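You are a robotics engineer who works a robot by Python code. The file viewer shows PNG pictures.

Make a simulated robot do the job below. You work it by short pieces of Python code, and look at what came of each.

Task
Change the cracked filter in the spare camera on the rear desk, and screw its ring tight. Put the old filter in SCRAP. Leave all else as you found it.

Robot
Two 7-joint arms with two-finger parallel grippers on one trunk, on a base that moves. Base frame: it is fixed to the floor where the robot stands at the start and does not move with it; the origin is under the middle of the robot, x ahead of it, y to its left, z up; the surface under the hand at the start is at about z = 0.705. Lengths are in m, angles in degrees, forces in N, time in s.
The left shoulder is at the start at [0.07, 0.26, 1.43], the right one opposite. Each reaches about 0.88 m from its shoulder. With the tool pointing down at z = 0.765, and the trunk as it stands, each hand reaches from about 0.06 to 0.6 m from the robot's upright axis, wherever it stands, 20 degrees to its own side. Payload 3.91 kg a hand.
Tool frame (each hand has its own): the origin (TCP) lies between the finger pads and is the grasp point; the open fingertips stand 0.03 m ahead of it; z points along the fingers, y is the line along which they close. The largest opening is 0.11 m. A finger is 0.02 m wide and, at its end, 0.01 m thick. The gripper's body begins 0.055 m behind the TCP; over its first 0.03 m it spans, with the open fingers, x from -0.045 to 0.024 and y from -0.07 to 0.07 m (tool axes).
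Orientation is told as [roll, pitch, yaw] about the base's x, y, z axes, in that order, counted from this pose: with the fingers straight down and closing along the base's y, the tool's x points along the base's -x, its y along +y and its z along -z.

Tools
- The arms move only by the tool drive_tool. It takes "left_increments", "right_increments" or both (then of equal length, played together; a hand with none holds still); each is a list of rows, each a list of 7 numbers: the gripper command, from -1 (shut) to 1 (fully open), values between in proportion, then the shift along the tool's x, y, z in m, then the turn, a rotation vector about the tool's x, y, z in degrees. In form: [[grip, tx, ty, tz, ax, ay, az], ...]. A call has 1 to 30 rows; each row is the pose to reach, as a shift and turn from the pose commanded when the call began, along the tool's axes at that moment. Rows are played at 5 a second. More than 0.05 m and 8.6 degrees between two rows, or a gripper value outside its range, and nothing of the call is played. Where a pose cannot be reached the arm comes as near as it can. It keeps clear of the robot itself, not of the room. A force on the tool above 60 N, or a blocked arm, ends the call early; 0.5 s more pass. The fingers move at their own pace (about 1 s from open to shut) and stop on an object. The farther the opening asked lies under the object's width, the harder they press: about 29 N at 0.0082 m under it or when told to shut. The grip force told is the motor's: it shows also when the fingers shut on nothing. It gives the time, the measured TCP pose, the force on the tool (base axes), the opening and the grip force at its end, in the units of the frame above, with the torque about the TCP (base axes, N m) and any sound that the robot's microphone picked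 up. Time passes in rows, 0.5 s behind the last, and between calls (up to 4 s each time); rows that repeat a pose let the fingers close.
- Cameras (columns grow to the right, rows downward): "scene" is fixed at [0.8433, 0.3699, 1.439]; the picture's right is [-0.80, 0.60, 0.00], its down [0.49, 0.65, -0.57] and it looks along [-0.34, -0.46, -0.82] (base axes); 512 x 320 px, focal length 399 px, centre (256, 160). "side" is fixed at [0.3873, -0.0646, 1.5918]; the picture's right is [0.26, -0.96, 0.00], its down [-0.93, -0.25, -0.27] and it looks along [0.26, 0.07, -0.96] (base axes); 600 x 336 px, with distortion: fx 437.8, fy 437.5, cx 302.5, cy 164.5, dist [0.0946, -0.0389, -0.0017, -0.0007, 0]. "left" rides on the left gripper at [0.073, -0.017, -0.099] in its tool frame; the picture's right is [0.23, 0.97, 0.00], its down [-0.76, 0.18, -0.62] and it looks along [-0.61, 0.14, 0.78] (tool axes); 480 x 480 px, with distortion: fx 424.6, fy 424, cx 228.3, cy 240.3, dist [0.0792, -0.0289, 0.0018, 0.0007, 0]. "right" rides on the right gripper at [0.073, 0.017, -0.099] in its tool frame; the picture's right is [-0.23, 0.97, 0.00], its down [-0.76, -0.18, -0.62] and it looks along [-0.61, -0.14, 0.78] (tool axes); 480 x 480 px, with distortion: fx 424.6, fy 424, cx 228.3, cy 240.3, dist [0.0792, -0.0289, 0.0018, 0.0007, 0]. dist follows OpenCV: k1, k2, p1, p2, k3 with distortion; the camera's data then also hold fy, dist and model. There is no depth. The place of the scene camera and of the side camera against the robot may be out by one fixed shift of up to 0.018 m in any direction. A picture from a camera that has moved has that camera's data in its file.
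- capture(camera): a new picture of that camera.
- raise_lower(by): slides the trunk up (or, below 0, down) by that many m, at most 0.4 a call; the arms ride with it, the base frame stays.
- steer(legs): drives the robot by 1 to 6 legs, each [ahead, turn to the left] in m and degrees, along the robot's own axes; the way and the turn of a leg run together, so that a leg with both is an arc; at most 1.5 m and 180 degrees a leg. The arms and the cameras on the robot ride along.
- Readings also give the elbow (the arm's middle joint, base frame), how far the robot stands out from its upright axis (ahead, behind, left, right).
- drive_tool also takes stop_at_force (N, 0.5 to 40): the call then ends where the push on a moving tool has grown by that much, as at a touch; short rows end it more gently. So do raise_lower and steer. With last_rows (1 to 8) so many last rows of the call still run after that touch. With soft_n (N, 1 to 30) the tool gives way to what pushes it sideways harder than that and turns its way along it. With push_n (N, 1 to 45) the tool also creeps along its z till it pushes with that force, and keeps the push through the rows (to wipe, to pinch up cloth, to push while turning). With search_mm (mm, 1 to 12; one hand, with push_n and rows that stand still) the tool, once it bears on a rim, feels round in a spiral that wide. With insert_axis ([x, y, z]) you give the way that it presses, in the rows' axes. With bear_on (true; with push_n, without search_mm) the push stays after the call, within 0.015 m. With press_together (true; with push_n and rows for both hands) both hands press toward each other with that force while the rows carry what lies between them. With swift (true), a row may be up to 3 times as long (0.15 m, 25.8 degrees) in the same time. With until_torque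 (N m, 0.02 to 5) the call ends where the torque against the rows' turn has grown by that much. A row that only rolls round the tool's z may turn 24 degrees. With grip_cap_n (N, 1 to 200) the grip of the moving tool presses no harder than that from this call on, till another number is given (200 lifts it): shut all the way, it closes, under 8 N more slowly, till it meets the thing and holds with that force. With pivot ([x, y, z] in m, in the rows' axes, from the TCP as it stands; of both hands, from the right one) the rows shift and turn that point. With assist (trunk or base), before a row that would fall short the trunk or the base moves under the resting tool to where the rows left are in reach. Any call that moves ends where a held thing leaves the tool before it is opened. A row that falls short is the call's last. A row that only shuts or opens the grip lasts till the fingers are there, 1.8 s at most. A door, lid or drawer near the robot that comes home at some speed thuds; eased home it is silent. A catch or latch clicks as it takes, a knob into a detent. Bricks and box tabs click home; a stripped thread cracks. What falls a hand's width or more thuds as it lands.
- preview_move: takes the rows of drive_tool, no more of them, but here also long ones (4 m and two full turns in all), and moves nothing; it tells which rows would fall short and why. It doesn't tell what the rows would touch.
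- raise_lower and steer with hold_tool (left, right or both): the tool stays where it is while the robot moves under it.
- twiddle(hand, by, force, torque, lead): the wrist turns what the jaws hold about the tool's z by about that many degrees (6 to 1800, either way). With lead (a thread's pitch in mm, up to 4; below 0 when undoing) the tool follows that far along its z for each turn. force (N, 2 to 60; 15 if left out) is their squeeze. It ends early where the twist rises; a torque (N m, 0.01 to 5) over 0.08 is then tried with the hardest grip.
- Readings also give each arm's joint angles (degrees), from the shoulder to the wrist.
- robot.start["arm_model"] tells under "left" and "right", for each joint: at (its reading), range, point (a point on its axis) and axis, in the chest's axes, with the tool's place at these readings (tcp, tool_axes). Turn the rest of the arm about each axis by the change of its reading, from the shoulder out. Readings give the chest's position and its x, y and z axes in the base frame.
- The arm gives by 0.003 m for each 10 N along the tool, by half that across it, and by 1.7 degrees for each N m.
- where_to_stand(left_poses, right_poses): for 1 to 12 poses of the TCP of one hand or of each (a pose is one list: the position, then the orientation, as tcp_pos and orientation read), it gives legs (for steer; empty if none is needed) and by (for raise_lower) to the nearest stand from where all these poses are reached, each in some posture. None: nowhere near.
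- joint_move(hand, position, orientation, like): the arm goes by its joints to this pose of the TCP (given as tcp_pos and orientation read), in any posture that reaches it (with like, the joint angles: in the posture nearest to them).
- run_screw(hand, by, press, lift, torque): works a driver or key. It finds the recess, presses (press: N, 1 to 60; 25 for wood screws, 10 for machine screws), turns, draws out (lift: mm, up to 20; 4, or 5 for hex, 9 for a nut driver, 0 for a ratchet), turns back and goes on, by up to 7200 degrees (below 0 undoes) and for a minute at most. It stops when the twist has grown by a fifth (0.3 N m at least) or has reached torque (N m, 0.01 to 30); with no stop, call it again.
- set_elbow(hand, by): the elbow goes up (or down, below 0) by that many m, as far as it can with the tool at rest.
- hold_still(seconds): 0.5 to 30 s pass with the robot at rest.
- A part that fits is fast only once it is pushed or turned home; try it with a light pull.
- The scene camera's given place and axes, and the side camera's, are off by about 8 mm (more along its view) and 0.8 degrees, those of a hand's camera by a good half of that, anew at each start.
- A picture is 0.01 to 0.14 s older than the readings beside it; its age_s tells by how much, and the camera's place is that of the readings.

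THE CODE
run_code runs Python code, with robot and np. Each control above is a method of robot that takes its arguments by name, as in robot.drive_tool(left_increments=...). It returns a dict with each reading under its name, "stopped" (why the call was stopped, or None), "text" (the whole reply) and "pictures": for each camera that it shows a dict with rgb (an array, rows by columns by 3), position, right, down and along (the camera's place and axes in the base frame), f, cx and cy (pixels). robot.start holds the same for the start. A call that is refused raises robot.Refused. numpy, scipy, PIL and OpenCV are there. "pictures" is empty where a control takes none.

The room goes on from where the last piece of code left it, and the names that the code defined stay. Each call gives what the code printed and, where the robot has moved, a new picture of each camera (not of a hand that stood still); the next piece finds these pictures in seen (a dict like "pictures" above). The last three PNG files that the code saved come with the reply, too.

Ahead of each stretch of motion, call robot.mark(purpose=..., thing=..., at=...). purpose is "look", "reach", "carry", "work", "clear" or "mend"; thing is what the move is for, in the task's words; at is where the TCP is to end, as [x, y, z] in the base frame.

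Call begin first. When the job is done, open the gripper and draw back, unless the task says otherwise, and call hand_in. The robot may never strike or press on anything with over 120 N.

Request:
begin()

```text
The code runs in /workdir/runs/start0.
time_s: 0.0
left_tcp_pos: [0.4634, 0.1761, 0.8947]
left_orientation: [0.0, 0.0, 0.0]
left_force: [-0.4, -0.7, 0.1]
left_wrist_torque: [0.03, 0.0, 0.0]
left_width: 0.11
left_finger_force: 0.0
left_joint angles: [9.1, -1.7, -12.6, 90.8, 1.7, -100.1, 10.9]
left_elbow: [0.1588, 0.2428, 1.0642]
right_tcp_pos: [0.4694, -0.1807, 0.9431]
right_orientation: [0.1, -0.1, 0.0]
right_force: [-0.1, -1.6, 0.7]
right_wrist_torque: [-0.02, -0.02, -0.01]
right_width: 0.1102
right_finger_force: 0.1
right_joint angles: [10.5, -6.0, -3.0, 97.2, -16.9, -108.8, 20.1]
right_elbow: [0.1688, -0.22, 1.0639]
trunk travel left (down, up): [-0.94, 0.0]
robot x, y, heading: [-0.0016, 0.0005, -0.1]
stands out: [0.517, 0.284, 0.323, 0.323]
chest position: [0.0008, 0.0004, 1.4305]
chest axes: [[1.0, 0.0, -0.0001], [0.0, 1.0, 0.0], [0.0001, 0.0, 1.0]]
at 0 s; pictures: scene, right, left, side
```

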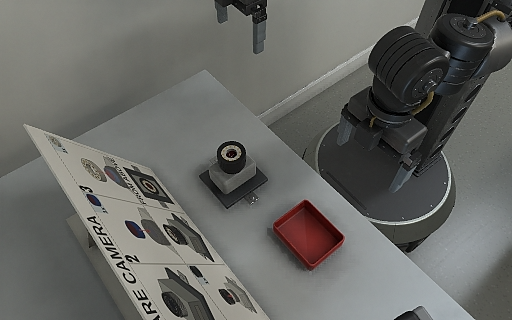

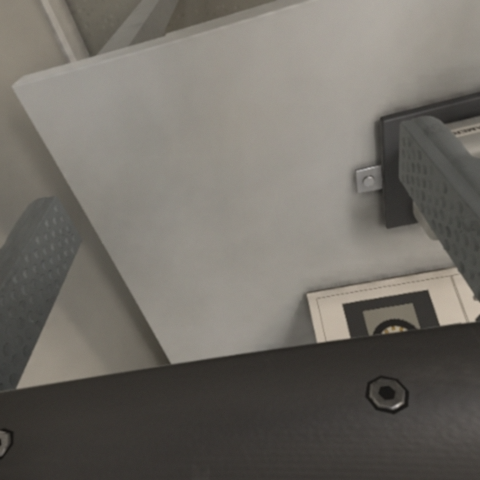

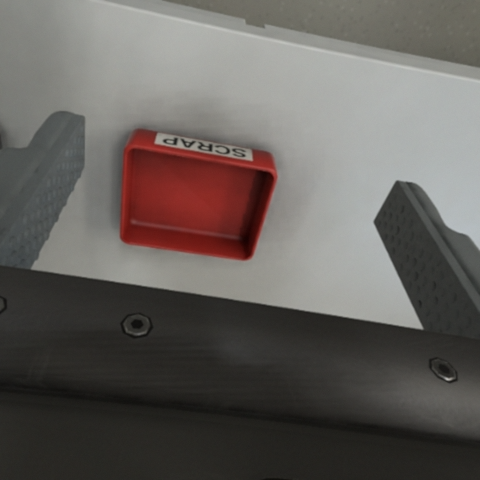

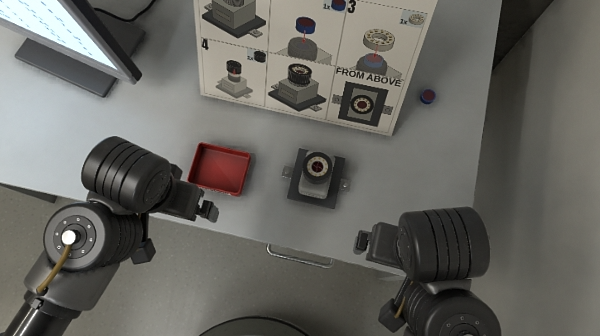

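```python
from PIL import Image
import cv2
print(robot.start.keys())
P=robot.start['pictures']
for k,v in P.items():
    print(k,{a:(b if a!='rgb' else b.shape) for a,b in v.items()})
def crop(img,box,s,name):
    im=Image.fromarray(img).crop(box); im=im.resize((int(im.width*s),int(im.height*s)),Image.LANCZOS); im.save(name)
crop(P['side']['rgb'],(180,0,460,230),5,'a.png')
crop(P['scene']['rgb'],(0,100,360,320),4,'b.png')
print(robot.start['arm_model'])
```

```text
dict_keys(['stopped', 'text', 'time_s', 'left_tcp_pos', 'left_orientation', 'left_force', 'left_wrist_torque', 'left_width', 'left_finger_force', 'left_joint angles', 'left_elbow', 'right_tcp_pos', 'right_orientation', 'right_force', 'right_wrist_torque', 'right_width', 'right_finger_force', 'right_joint angles', 'right_elbow', 'trunk travel left (down, up)', 'robot x, y, heading', 'stands out', 'chest position', 'chest axes', 'pictures', 'arm_model'])
scene {'position': array([0.8433, 0.3699, 1.439 ]), 'right': array([-0.7994,  0.6008,  0.    ]), 'down': array([ 0.4918,  0.6544, -0.5743]), 'along': array([-0.345 , -0.4591, -0.8186]), 'f': 399.3, 'cx': 256.0, 'cy': 160.0, 'age_s': 0.086, 'rgb': (320, 512, 3)}
right {'position': array([ 0.3955, -0.1632,  1.0415]), 'right': array([2.274e-01, 9.738e-01, 3.000e-04]), 'down': array([ 0.7618, -0.1781,  0.6229]), 'along': array([ 0.6066, -0.1413, -0.7824]), 'f': 424.6, 'cx': 228.3, 'cy': 240.3, 'fy': 424.0, 'dist': array([ 0.0792, -0.0289,  0.0018,  0.0007,  0.    ]), 'model': 'radial', 'age_s': 0.092, 'rgb': (480, 480, 3)}
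left {'position': array([0.3895, 0.1593, 0.9947]), 'right': array([-2.262e-01,  9.741e-01,  7.000e-04]), 'down': array([0.7623, 0.1766, 0.6227]), 'along': array([ 0.6064,  0.1414, -0.7825]), 'f': 424.6, 'cx': 228.3, 'cy': 240.3, 'fy': 424.0, 'dist': array([ 0.0792, -0.0289,  0.0018,  0.0007,  0.    ]), 'model': 'radial', 'age_s': 0.095, 'rgb': (480, 480, 3)}
side {'position': array([ 0.3873, -0.0646,  1.5918]), 'right': array([ 0.263 , -0.9648,  0.    ]), 'down': array([-0.9289, -0.2532, -0.2702]), 'along': array([ 0.2607,  0.0711, -0.9628]), 'f': 437.8, 'cx': 302.5, 'cy': 164.5, 'fy': 437.5, 'dist': array([ 0.0946, -0.0389, -0.0017, -0.0007,  0.    ]), 'model': 'radial', 'age_s': 0.074, 'rgb': (336, 600, 3)}
{'left': {'at': [9.14, -1.73, -12.55, 90.82, 1.74, -100.12, 10.95], 'range': [[-66.0, 170.0], [-23.0, 147.0], [-147.0, 147.0], [2.0, 144.0], [-84.0, 84.0], [-115.0, 115.0], [-172.0, 172.0]], 'point': [[0.0698, 0.1878, 0.0001], [0.0698, 0.2601, 0.0001], [0.0879, 0.2567, -0.1119], [0.1598, 0.242, -0.3683], [0.388, 0.1906, -0.358], [0.4629, 0.1761, -0.3444], [0.463, 0.1761, -0.3994]], 'axis': [[0.0, -1.0, 0.0], [0.9873, 0.0, 0.159], [-0.1589, 0.0303, 0.9868], [-0.2192, -0.9757, -0.0054], [-0.1727, 0.0334, 0.9844], [-0.1899, -0.9818, 0.0], [-0.0002, 0.0, 1.0]], 'slides': [False, False, False, False, False, False, False], 'tcp': [0.463, 0.1761, -0.5344], 'tool_axes': [[-1.0, 0.0, -0.0002], [0.0, 1.0, 0.0], [0.0002, 0.0, -1.0]]}, 'right': {'at': [10.52, -6.04, -3.0, 97.2, -16.9, -108.82, 20.12], 'range': [[-66.0, 170.0], [-23.0, 147.0], [-147.0, 147.0], [2.0, 144.0], [-84.0, 84.0], [-115.0, 115.0], [-172.0, 172.0]], 'point': [[0.0698, -0.1878, 0.0001], [0.0698, -0.2602, 0.0001], [0.0904, -0.2482, -0.1109], [0.169, -0.2187, -0.3641], [0.3989, -0.2063, -0.3217], [0.4678, -0.1811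, -0.2967], [0.4678, -0.1811, -0.3517]], 'axis': [[0.0, -1.0, 0.0], [-0.9832, 0.0, -0.1827], [0.1817, 0.1053, -0.9777], [0.0707, -0.9931, -0.0938], [0.3031, 0.111, -0.9465], [0.344, -0.939, 0.0001], [0.0002, 0.0, -1.0]], 'slides': [False, False, False, False, False, False, False], 'tcp': [0.4679, -0.1811, -0.4867], 'tool_axes': [[-1.0, 0.0001, -0.0002], [0.0001, 1.0, 0.0], [0.0002, 0.0, -1.0]]}}
at 0 s; pictures: a.png, b.png
```

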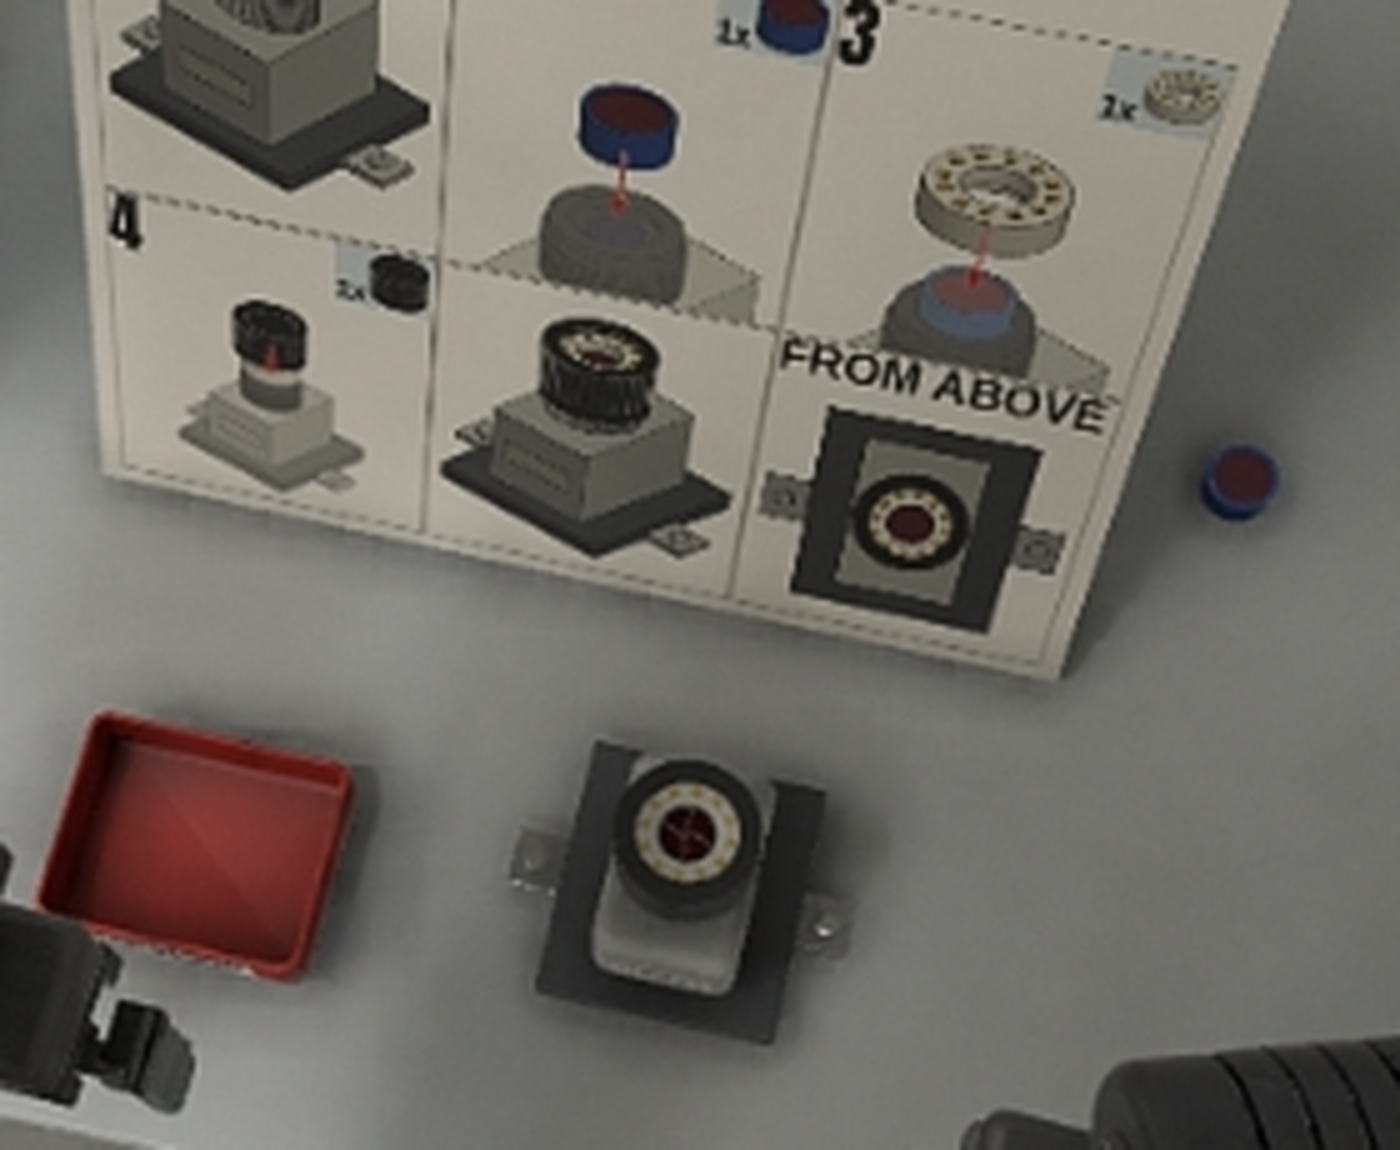

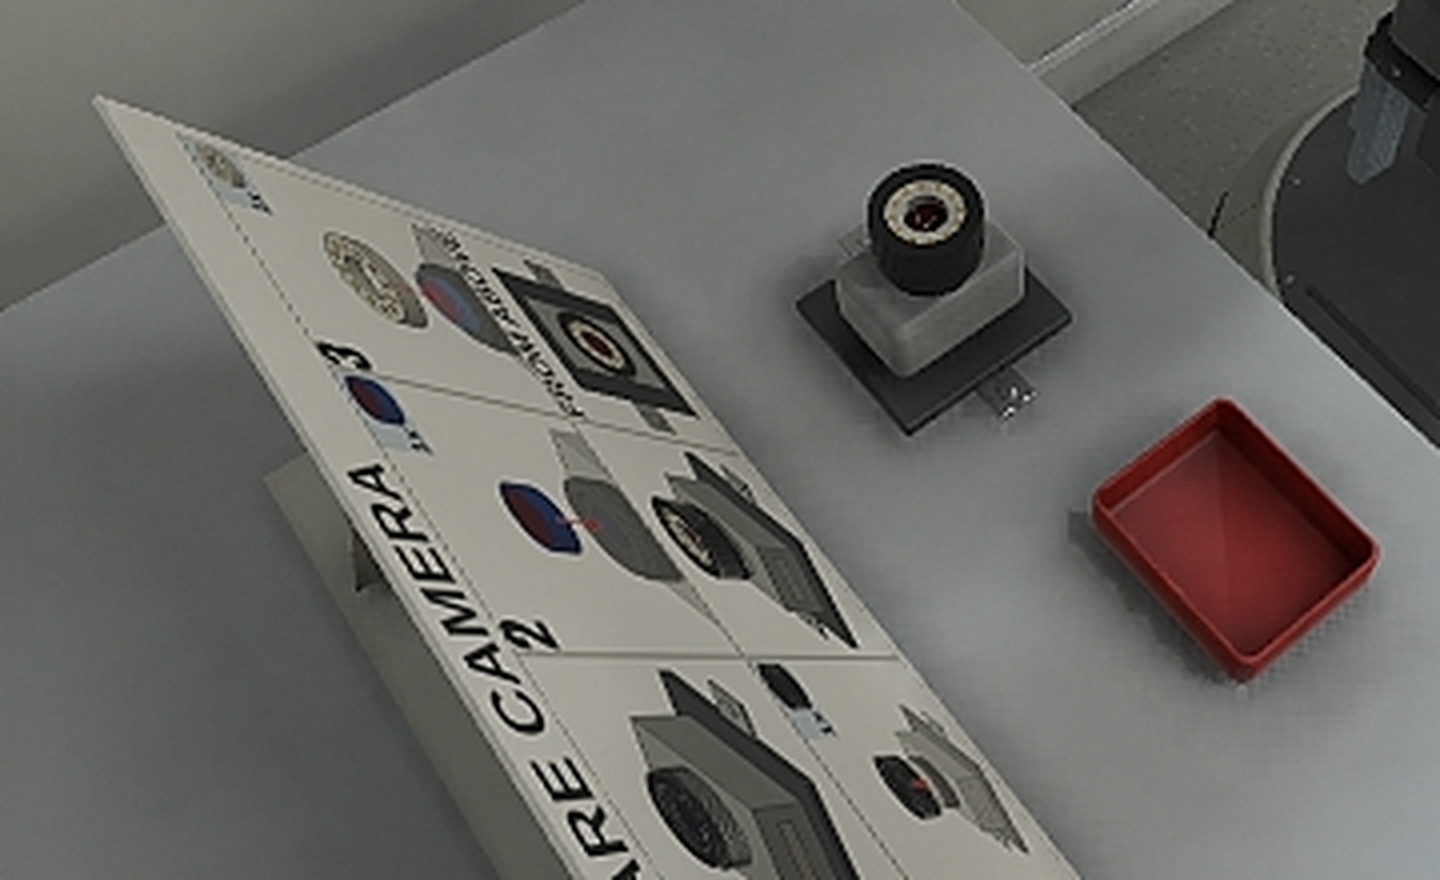

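```python
from scipy.spatial.transform import Rotation as Rot
def Kof(c): return np.array([[c['f'],0,c['cx']],[0,c.get('fy',c['f']),c['cy']],[0,0,1.]])
def Rof(c): return np.array([c['right'],c['down'],c['along']])
def ray(c,u,v):
    d=np.array(c.get('dist',np.zeros(5)),float)
    p=cv2.undistortPoints(np.array([[[u,v]]],float),Kof(c),d)[0,0]
    r=Rof(c).T@np.array([p[0],p[1],1.]); return np.array(c['position'],float),r/np.linalg.norm(r)
def onz(c,u,v,z):
    o,r=ray(c,u,v); return o+r*(z-o[2])/r[2]
def proj(c,X):
    X=np.atleast_2d(np.array(X,float)); Y=(X-c['position'])@Rof(c).T
    return cv2.projectPoints(Y,np.zeros(3),np.zeros(3),Kof(c),np.array(c.get('dist',np.zeros(5)),float))[0][:,0]
def tri(obs):
    A=np.zeros((3,3));b=np.zeros(3);rs=[]
    for c,u,v in obs:
        o,r=ray(c,u,v);M=np.eye(3)-np.outer(r,r);A+=M;b+=M@o;rs.append((o,M))
    X=np.linalg.solve(A,b);return X,[np.linalg.norm(M@(X-o)) for o,M in rs]
def avg(cam,n=6):
    ims=[]
    for i in range(n):
        r=robot.capture(camera=cam); c=r['pictures'][cam]; ims.append(c['rgb'].astype(float))
    c=dict(c); c['rgb']=np.clip(np.mean(ims,0),0,255).astype(np.uint8); return c
r=robot.capture(camera='side'); print(r['text'])
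side0=avg('side');scene0=avg('scene')
def crop(img,box,s,name,gamma=1.0):
    im=(255*(img/255.)**gamma).astype(np.uint8)
    im=Image.fromarray(im).crop(box); im=im.resize((int(im.width*s),int(im.height*s)),Image.BICUBIC); im.save(name)
crop(side0['rgb'],(270,130,370,220),12,'a.png',0.7)
crop(scene0['rgb'],(190,130,280,220),12,'b.png',0.7)
crop(side0['rgb'],(395,70,455,120),16,'c.png',0.7)
```

```text
taken
at 0 s; pictures: a.png, b.png, c.png
```

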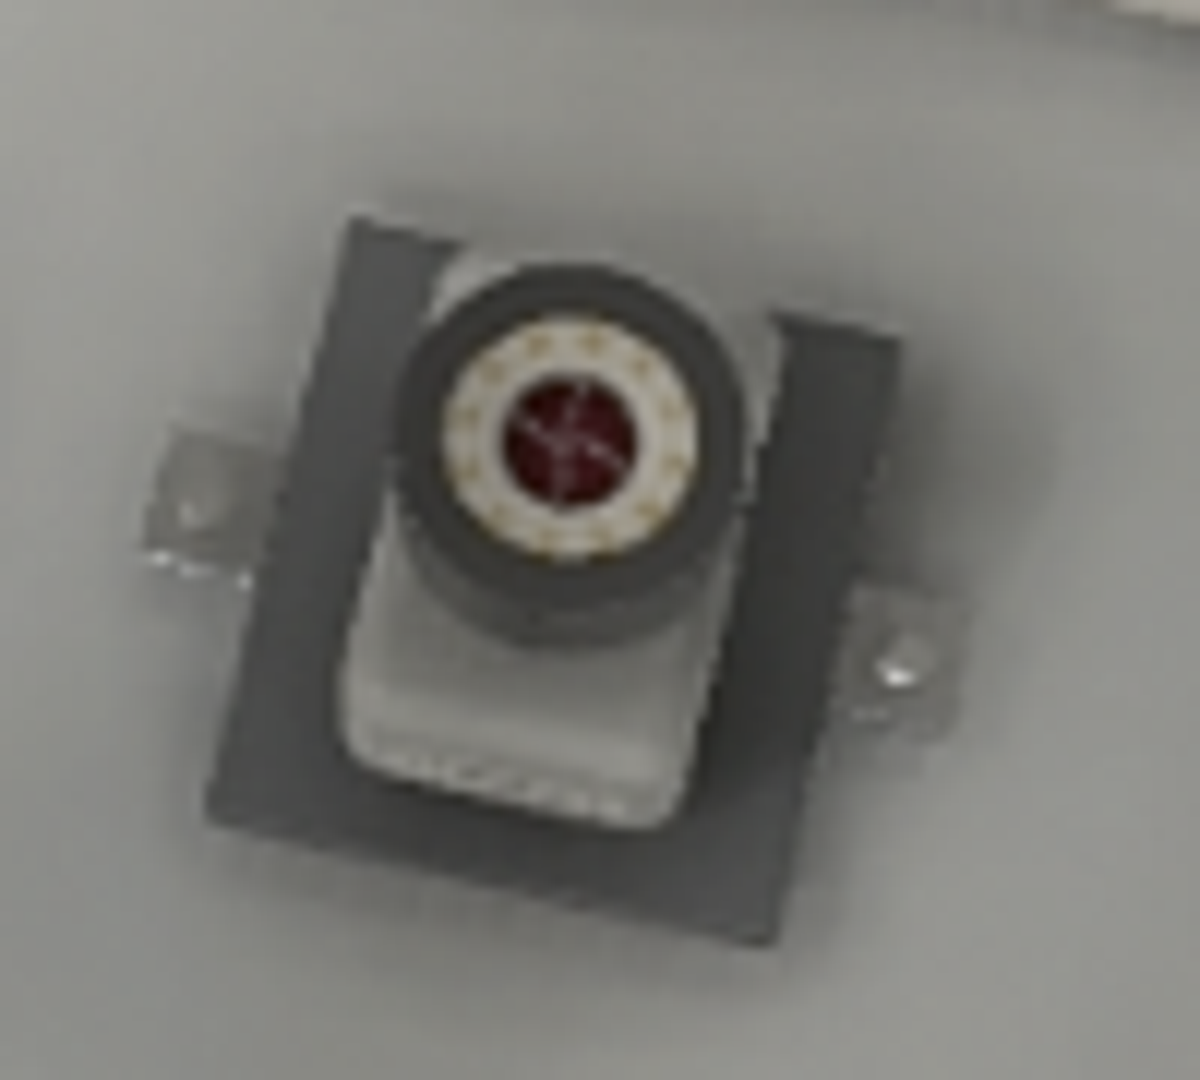

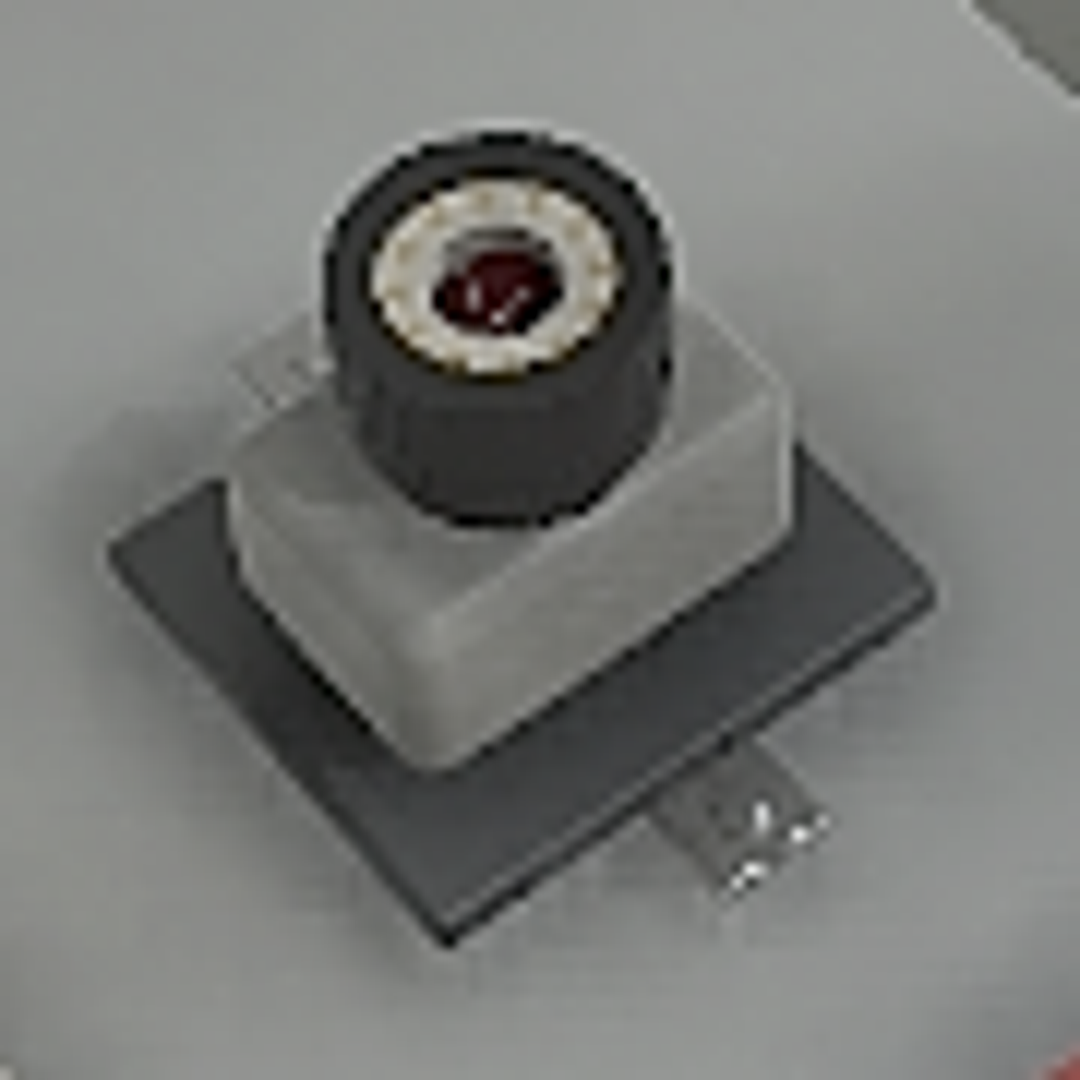

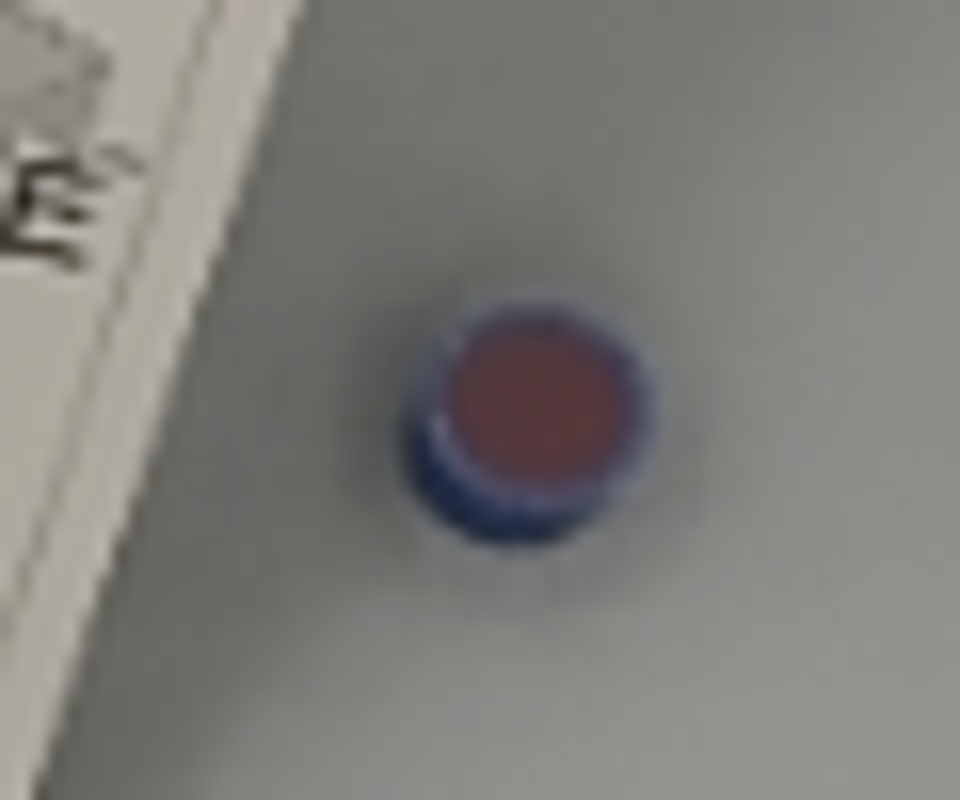

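```python
np.set_printoptions(precision=4,suppress=True)
S=lambda X,Y:(side0,270+X/12-.5,130+Y/12-.5)
C=lambda X,Y:(scene0,190+X/12-.5,130+Y/12-.5)
print('ring top',tri([S(570,432),C(497,270)]))
print('corner far-left',tri([S(352,215),C(448,930)]))
print('corner far-right',tri([S(903,340),C(108,548)]))
print('corner near-left',tri([S(207,812),C(935,585)]))
R0=P['right'];L0=P['left']
print('screw R',tri([S(905,660),(R0,369,181)]), onz(R0,369,181,0.709), onz(*S(905,660),0.709))
print('corner near right',tri([S(775,935),(R0,382,119)]),onz(R0,382,119,0.712), onz(*S(775,935),0.712))
print('corner far right',tri([S(903,340),(R0,387,227)]),onz(R0,387,227,0.712), onz(*S(903,340),0.712))
for z in (.78,.79,.80):
    print(z,onz(*S(570,432),z),np.linalg.norm(onz(*S(395,432),z)-onz(*S(748,432),z)),np.linalg.norm(onz(*S(443,432),z)-onz(*S(697,432),z)))
F=lambda X,Y:(side0,395+X/16-.5,70+Y/16-.5)
print('filter',onz(*F(538,405),.72),np.linalg.norm(onz(*F(420,405),.72)-onz(*F(655,405),.72)))
print('sheet',onz(side0,392,135,.705),onz(side0,200,95,.705), onz(scene0,150,168,.705))
print('tray',[onz(side0,u,v,.735) for u,v in [(200,142),(251,153),(240,196),(187,183)]])
print('tray L',[onz(L0,u,v,.735) for u,v in [(125,145),(277,172),(251,260),(121,240)]])
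print('table',onz(side0,470,240,.705),onz(side0,500,0,.705),onz(side0,350,262,.705),onz(R0,14,86,.705))
# top corner of the sheet
o,r=ray(scene0,24,124)
for z in (.85,.9,.95,1.0,1.05): print(z,onz(scene0,24,124,z),proj(side0,onz(scene0,24,124,z)))
crop(side0['rgb'],(190,0,320,120),10,'a.png',0.9)
crop(side0['rgb'],(290,0,440,140),9,'b.png',0.9)
```

```text
ring top (array([ 0.6047, -0.0321,  0.8045]), [np.float64(0.001392279046788183), np.float64(0.0013922790467881564)])
corner far-left (array([0.6575, 0.0192, 0.7131]), [np.float64(0.0023573526065579766), np.float64(0.002357352606558108)])
corner far-right (array([ 0.6616, -0.0805,  0.7134]), [np.float64(0.0009807807558366978), np.float64(0.0009807807558365408)])
corner near-left (array([0.5483, 0.0146, 0.7137]), [np.float64(0.002179123411180348), np.float64(0.0021791234111803066)])
screw R (array([ 0.6006, -0.0928,  0.7337]), [np.float64(0.0019253848293933232), np.float64(0.0019253848293931824)]) [ 0.6158 -0.0855  0.709 ] [ 0.6079 -0.0953  0.709 ]
corner near right (array([ 0.5488, -0.0829,  0.7346]), [np.float64(0.0026133577247419476), np.float64(0.002613357724741848)]) [ 0.558  -0.0751  0.712 ] [ 0.555  -0.0853  0.712 ]
corner far right (array([ 0.6553, -0.0785,  0.7311]), [np.float64(0.00267991397617878), np.float64(0.002679913976178715)]) [ 0.6695 -0.071   0.712 ] [ 0.6628 -0.0812  0.712 ]
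0.78 [ 0.6125 -0.0321  0.78  ] 0.05660225235593749 0.040730228253053634
0.79 [ 0.6097 -0.0325  0.79  ] 0.05590500854766037 0.0402285008786627
0.8 [ 0.607  -0.0329  0.8   ] 0.055207764739383186 0.039726773504271784
filter [ 0.8438 -0.2193  0.72  ] 0.031054467480651455
sheet [ 0.7408 -0.1663  0.705 ] [0.7206 0.2582 0.705 ] [ 0.7346 -0.1655  0.705 ]
tray [array([0.6102, 0.214 , 0.735 ]), array([0.6152, 0.1067, 0.735 ]), array([0.5238, 0.1014, 0.735 ]), array([0.5216, 0.2109, 0.735 ])]
tray L [array([0.5278, 0.1217, 0.735 ]), array([0.5243, 0.2253, 0.735 ]), array([0.6065, 0.2288, 0.735 ]), array([0.6092, 0.1249, 0.735 ])]
table [ 0.5645 -0.3601  0.705 ] [ 1.1218 -0.3317  0.705 ] [ 0.4592 -0.142   0.705 ] [ 0.4702 -0.3503  0.705 ]
0.85 [ 0.901  -0.2962  0.85  ] [[495.2841  47.0658]]
0.9 [ 0.8961 -0.2396  0.9   ] [[474.5328  27.1646]]
0.95 [ 0.8912 -0.1831  0.95  ] [[451.3767   4.7345]]
1.0 [ 0.8863 -0.1266  1.    ] [[425.3106 -20.8028]]
1.05 [ 0.8814 -0.07    1.05  ] [[395.6516 -50.2234]]
at 0 s; pictures: a.png, b.png
```

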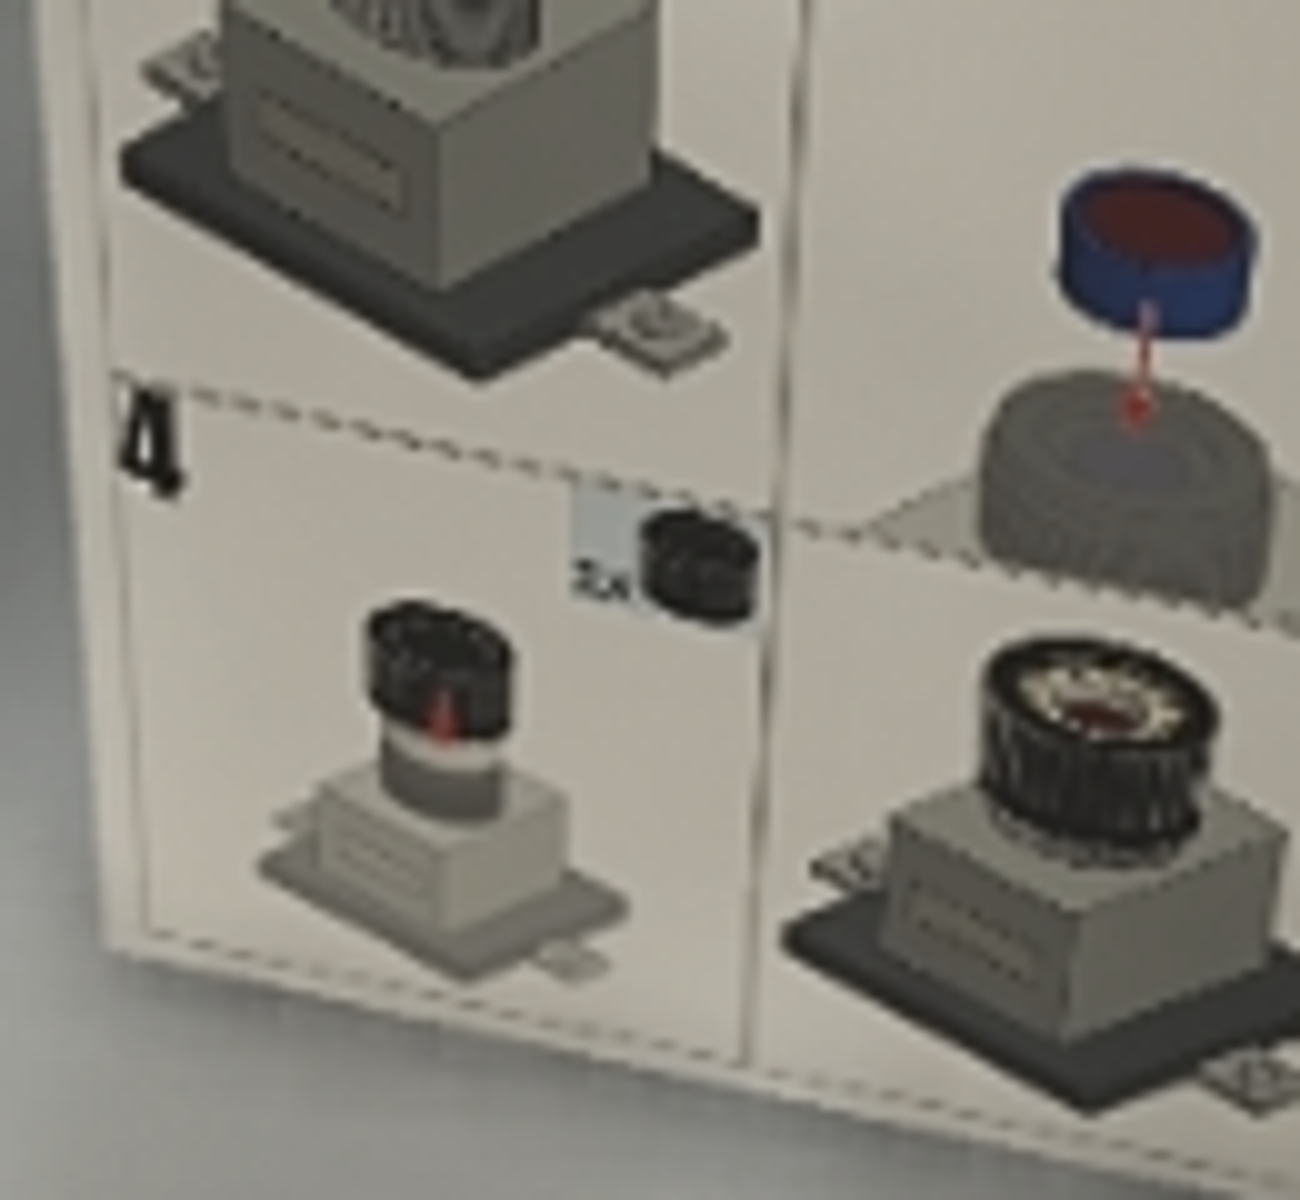

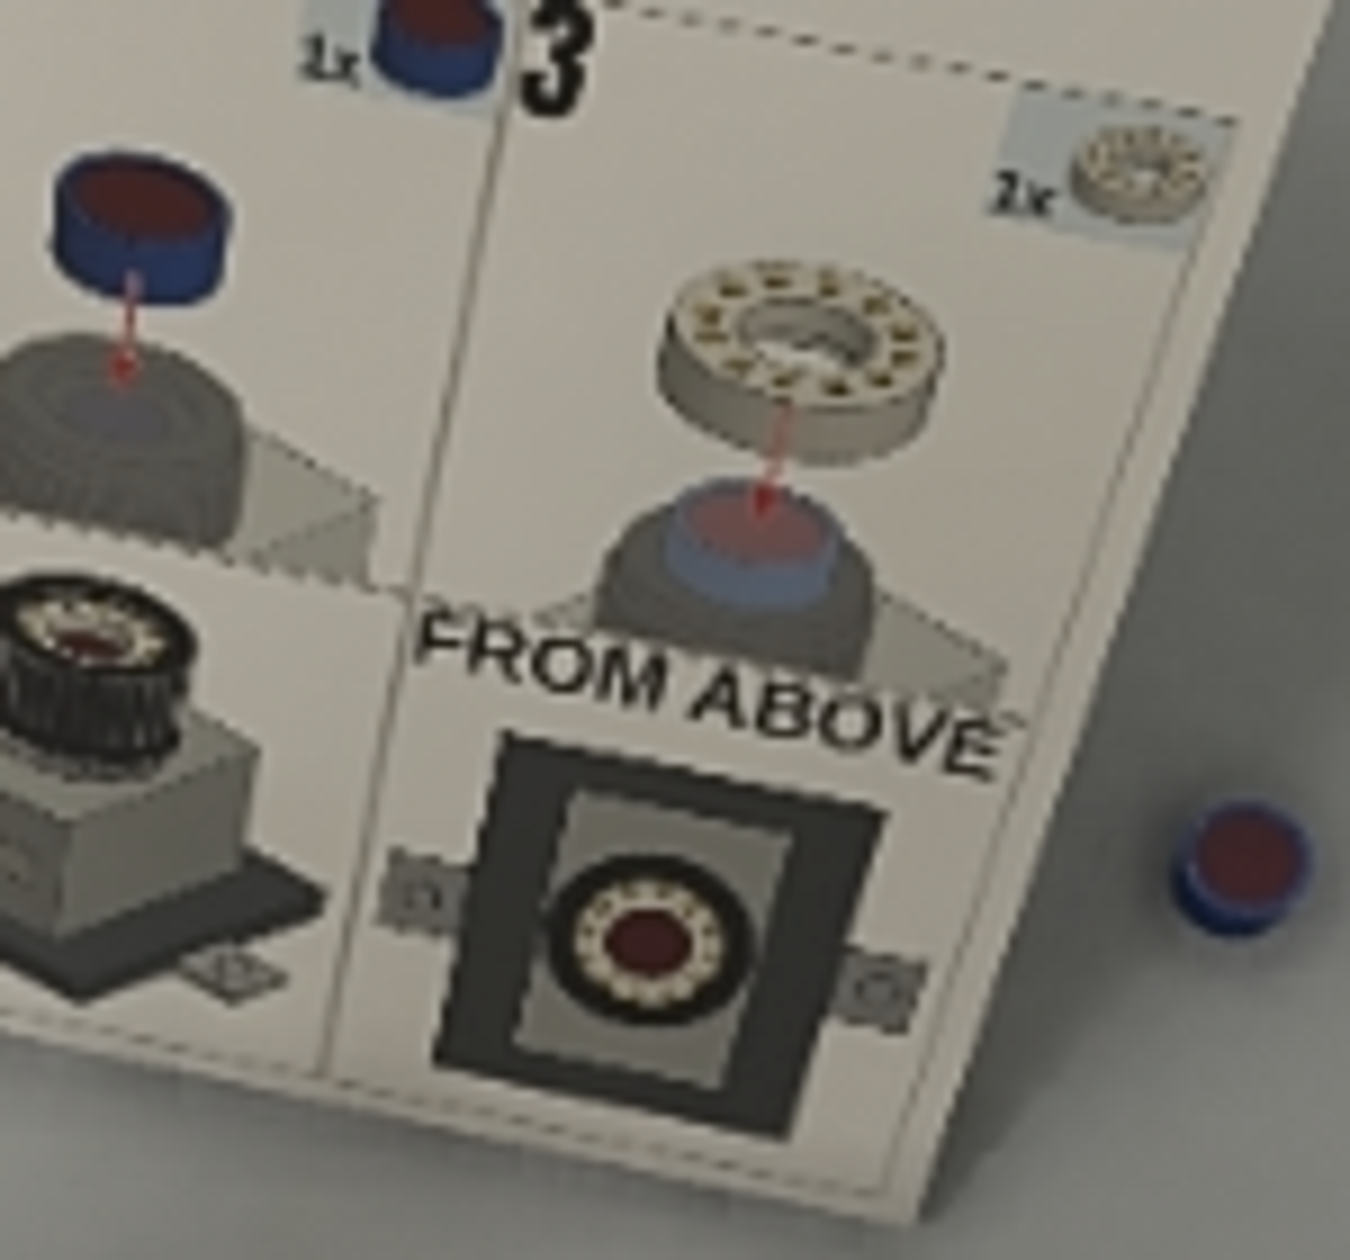

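```python
poses=[[0.606,-0.022,0.81,0,0,0],[0.606,-0.022,0.88,0,0,0],[0.606,-0.022,0.81,0,0,90],[0.846,-0.21,0.737,0,-8,90],[0.846,-0.22,0.80,0,-8,90],[0.57,0.16,0.76,0,0,20],[0.58,-0.16,0.74,0,0,0],[0.58,-0.26,0.74,0,0,0]]
print(robot.where_to_stand(right_poses=poses))
crop(side0['rgb'],(150,190,480,336),4,'a.png',0.7)
crop(scene0['rgb'],(280,0,512,280),4,'b.png',0.6)
crop(side0['rgb'],(340,190,520,336),6,'c.png',0.6)
for z in (0.2,0.25,0.3,0.35): print(z,onz(side0,270,317,z), onz(scene0,303,160,z),onz(scene0,455,190,z))
print(onz(side0,300,261,0.65))
```

```text
{'stopped': None, 'text': 'legs: [[0.0, 9.5], [0.4562, 0.0], [0.0, -9.5]]\nby: -0.1', 'legs': [[0.0, 9.5], [0.4562, 0.0], [0.0, -9.5]], 'by': -0.1, 'pictures': {}}
0.2 [0.2827 0.0072 0.2   ] [ 0.1787 -0.2179  0.2   ] [-0.1724  0.211   0.2   ]
0.25 [0.2865 0.0046 0.25  ] [ 0.2055 -0.1942  0.25  ] [-0.1314  0.2174  0.25  ]
0.3 [0.2902 0.0021 0.3   ] [ 0.2323 -0.1705  0.3   ] [-0.0904  0.2238  0.3   ]
0.35 [ 0.294  -0.0005  0.35  ] [ 0.2592 -0.1468  0.35  ] [-0.0494  0.2302  0.35  ]
[ 0.438  -0.0453  0.65  ]
at 0 s; pictures: scene, side, a.png, b.png, c.png
```

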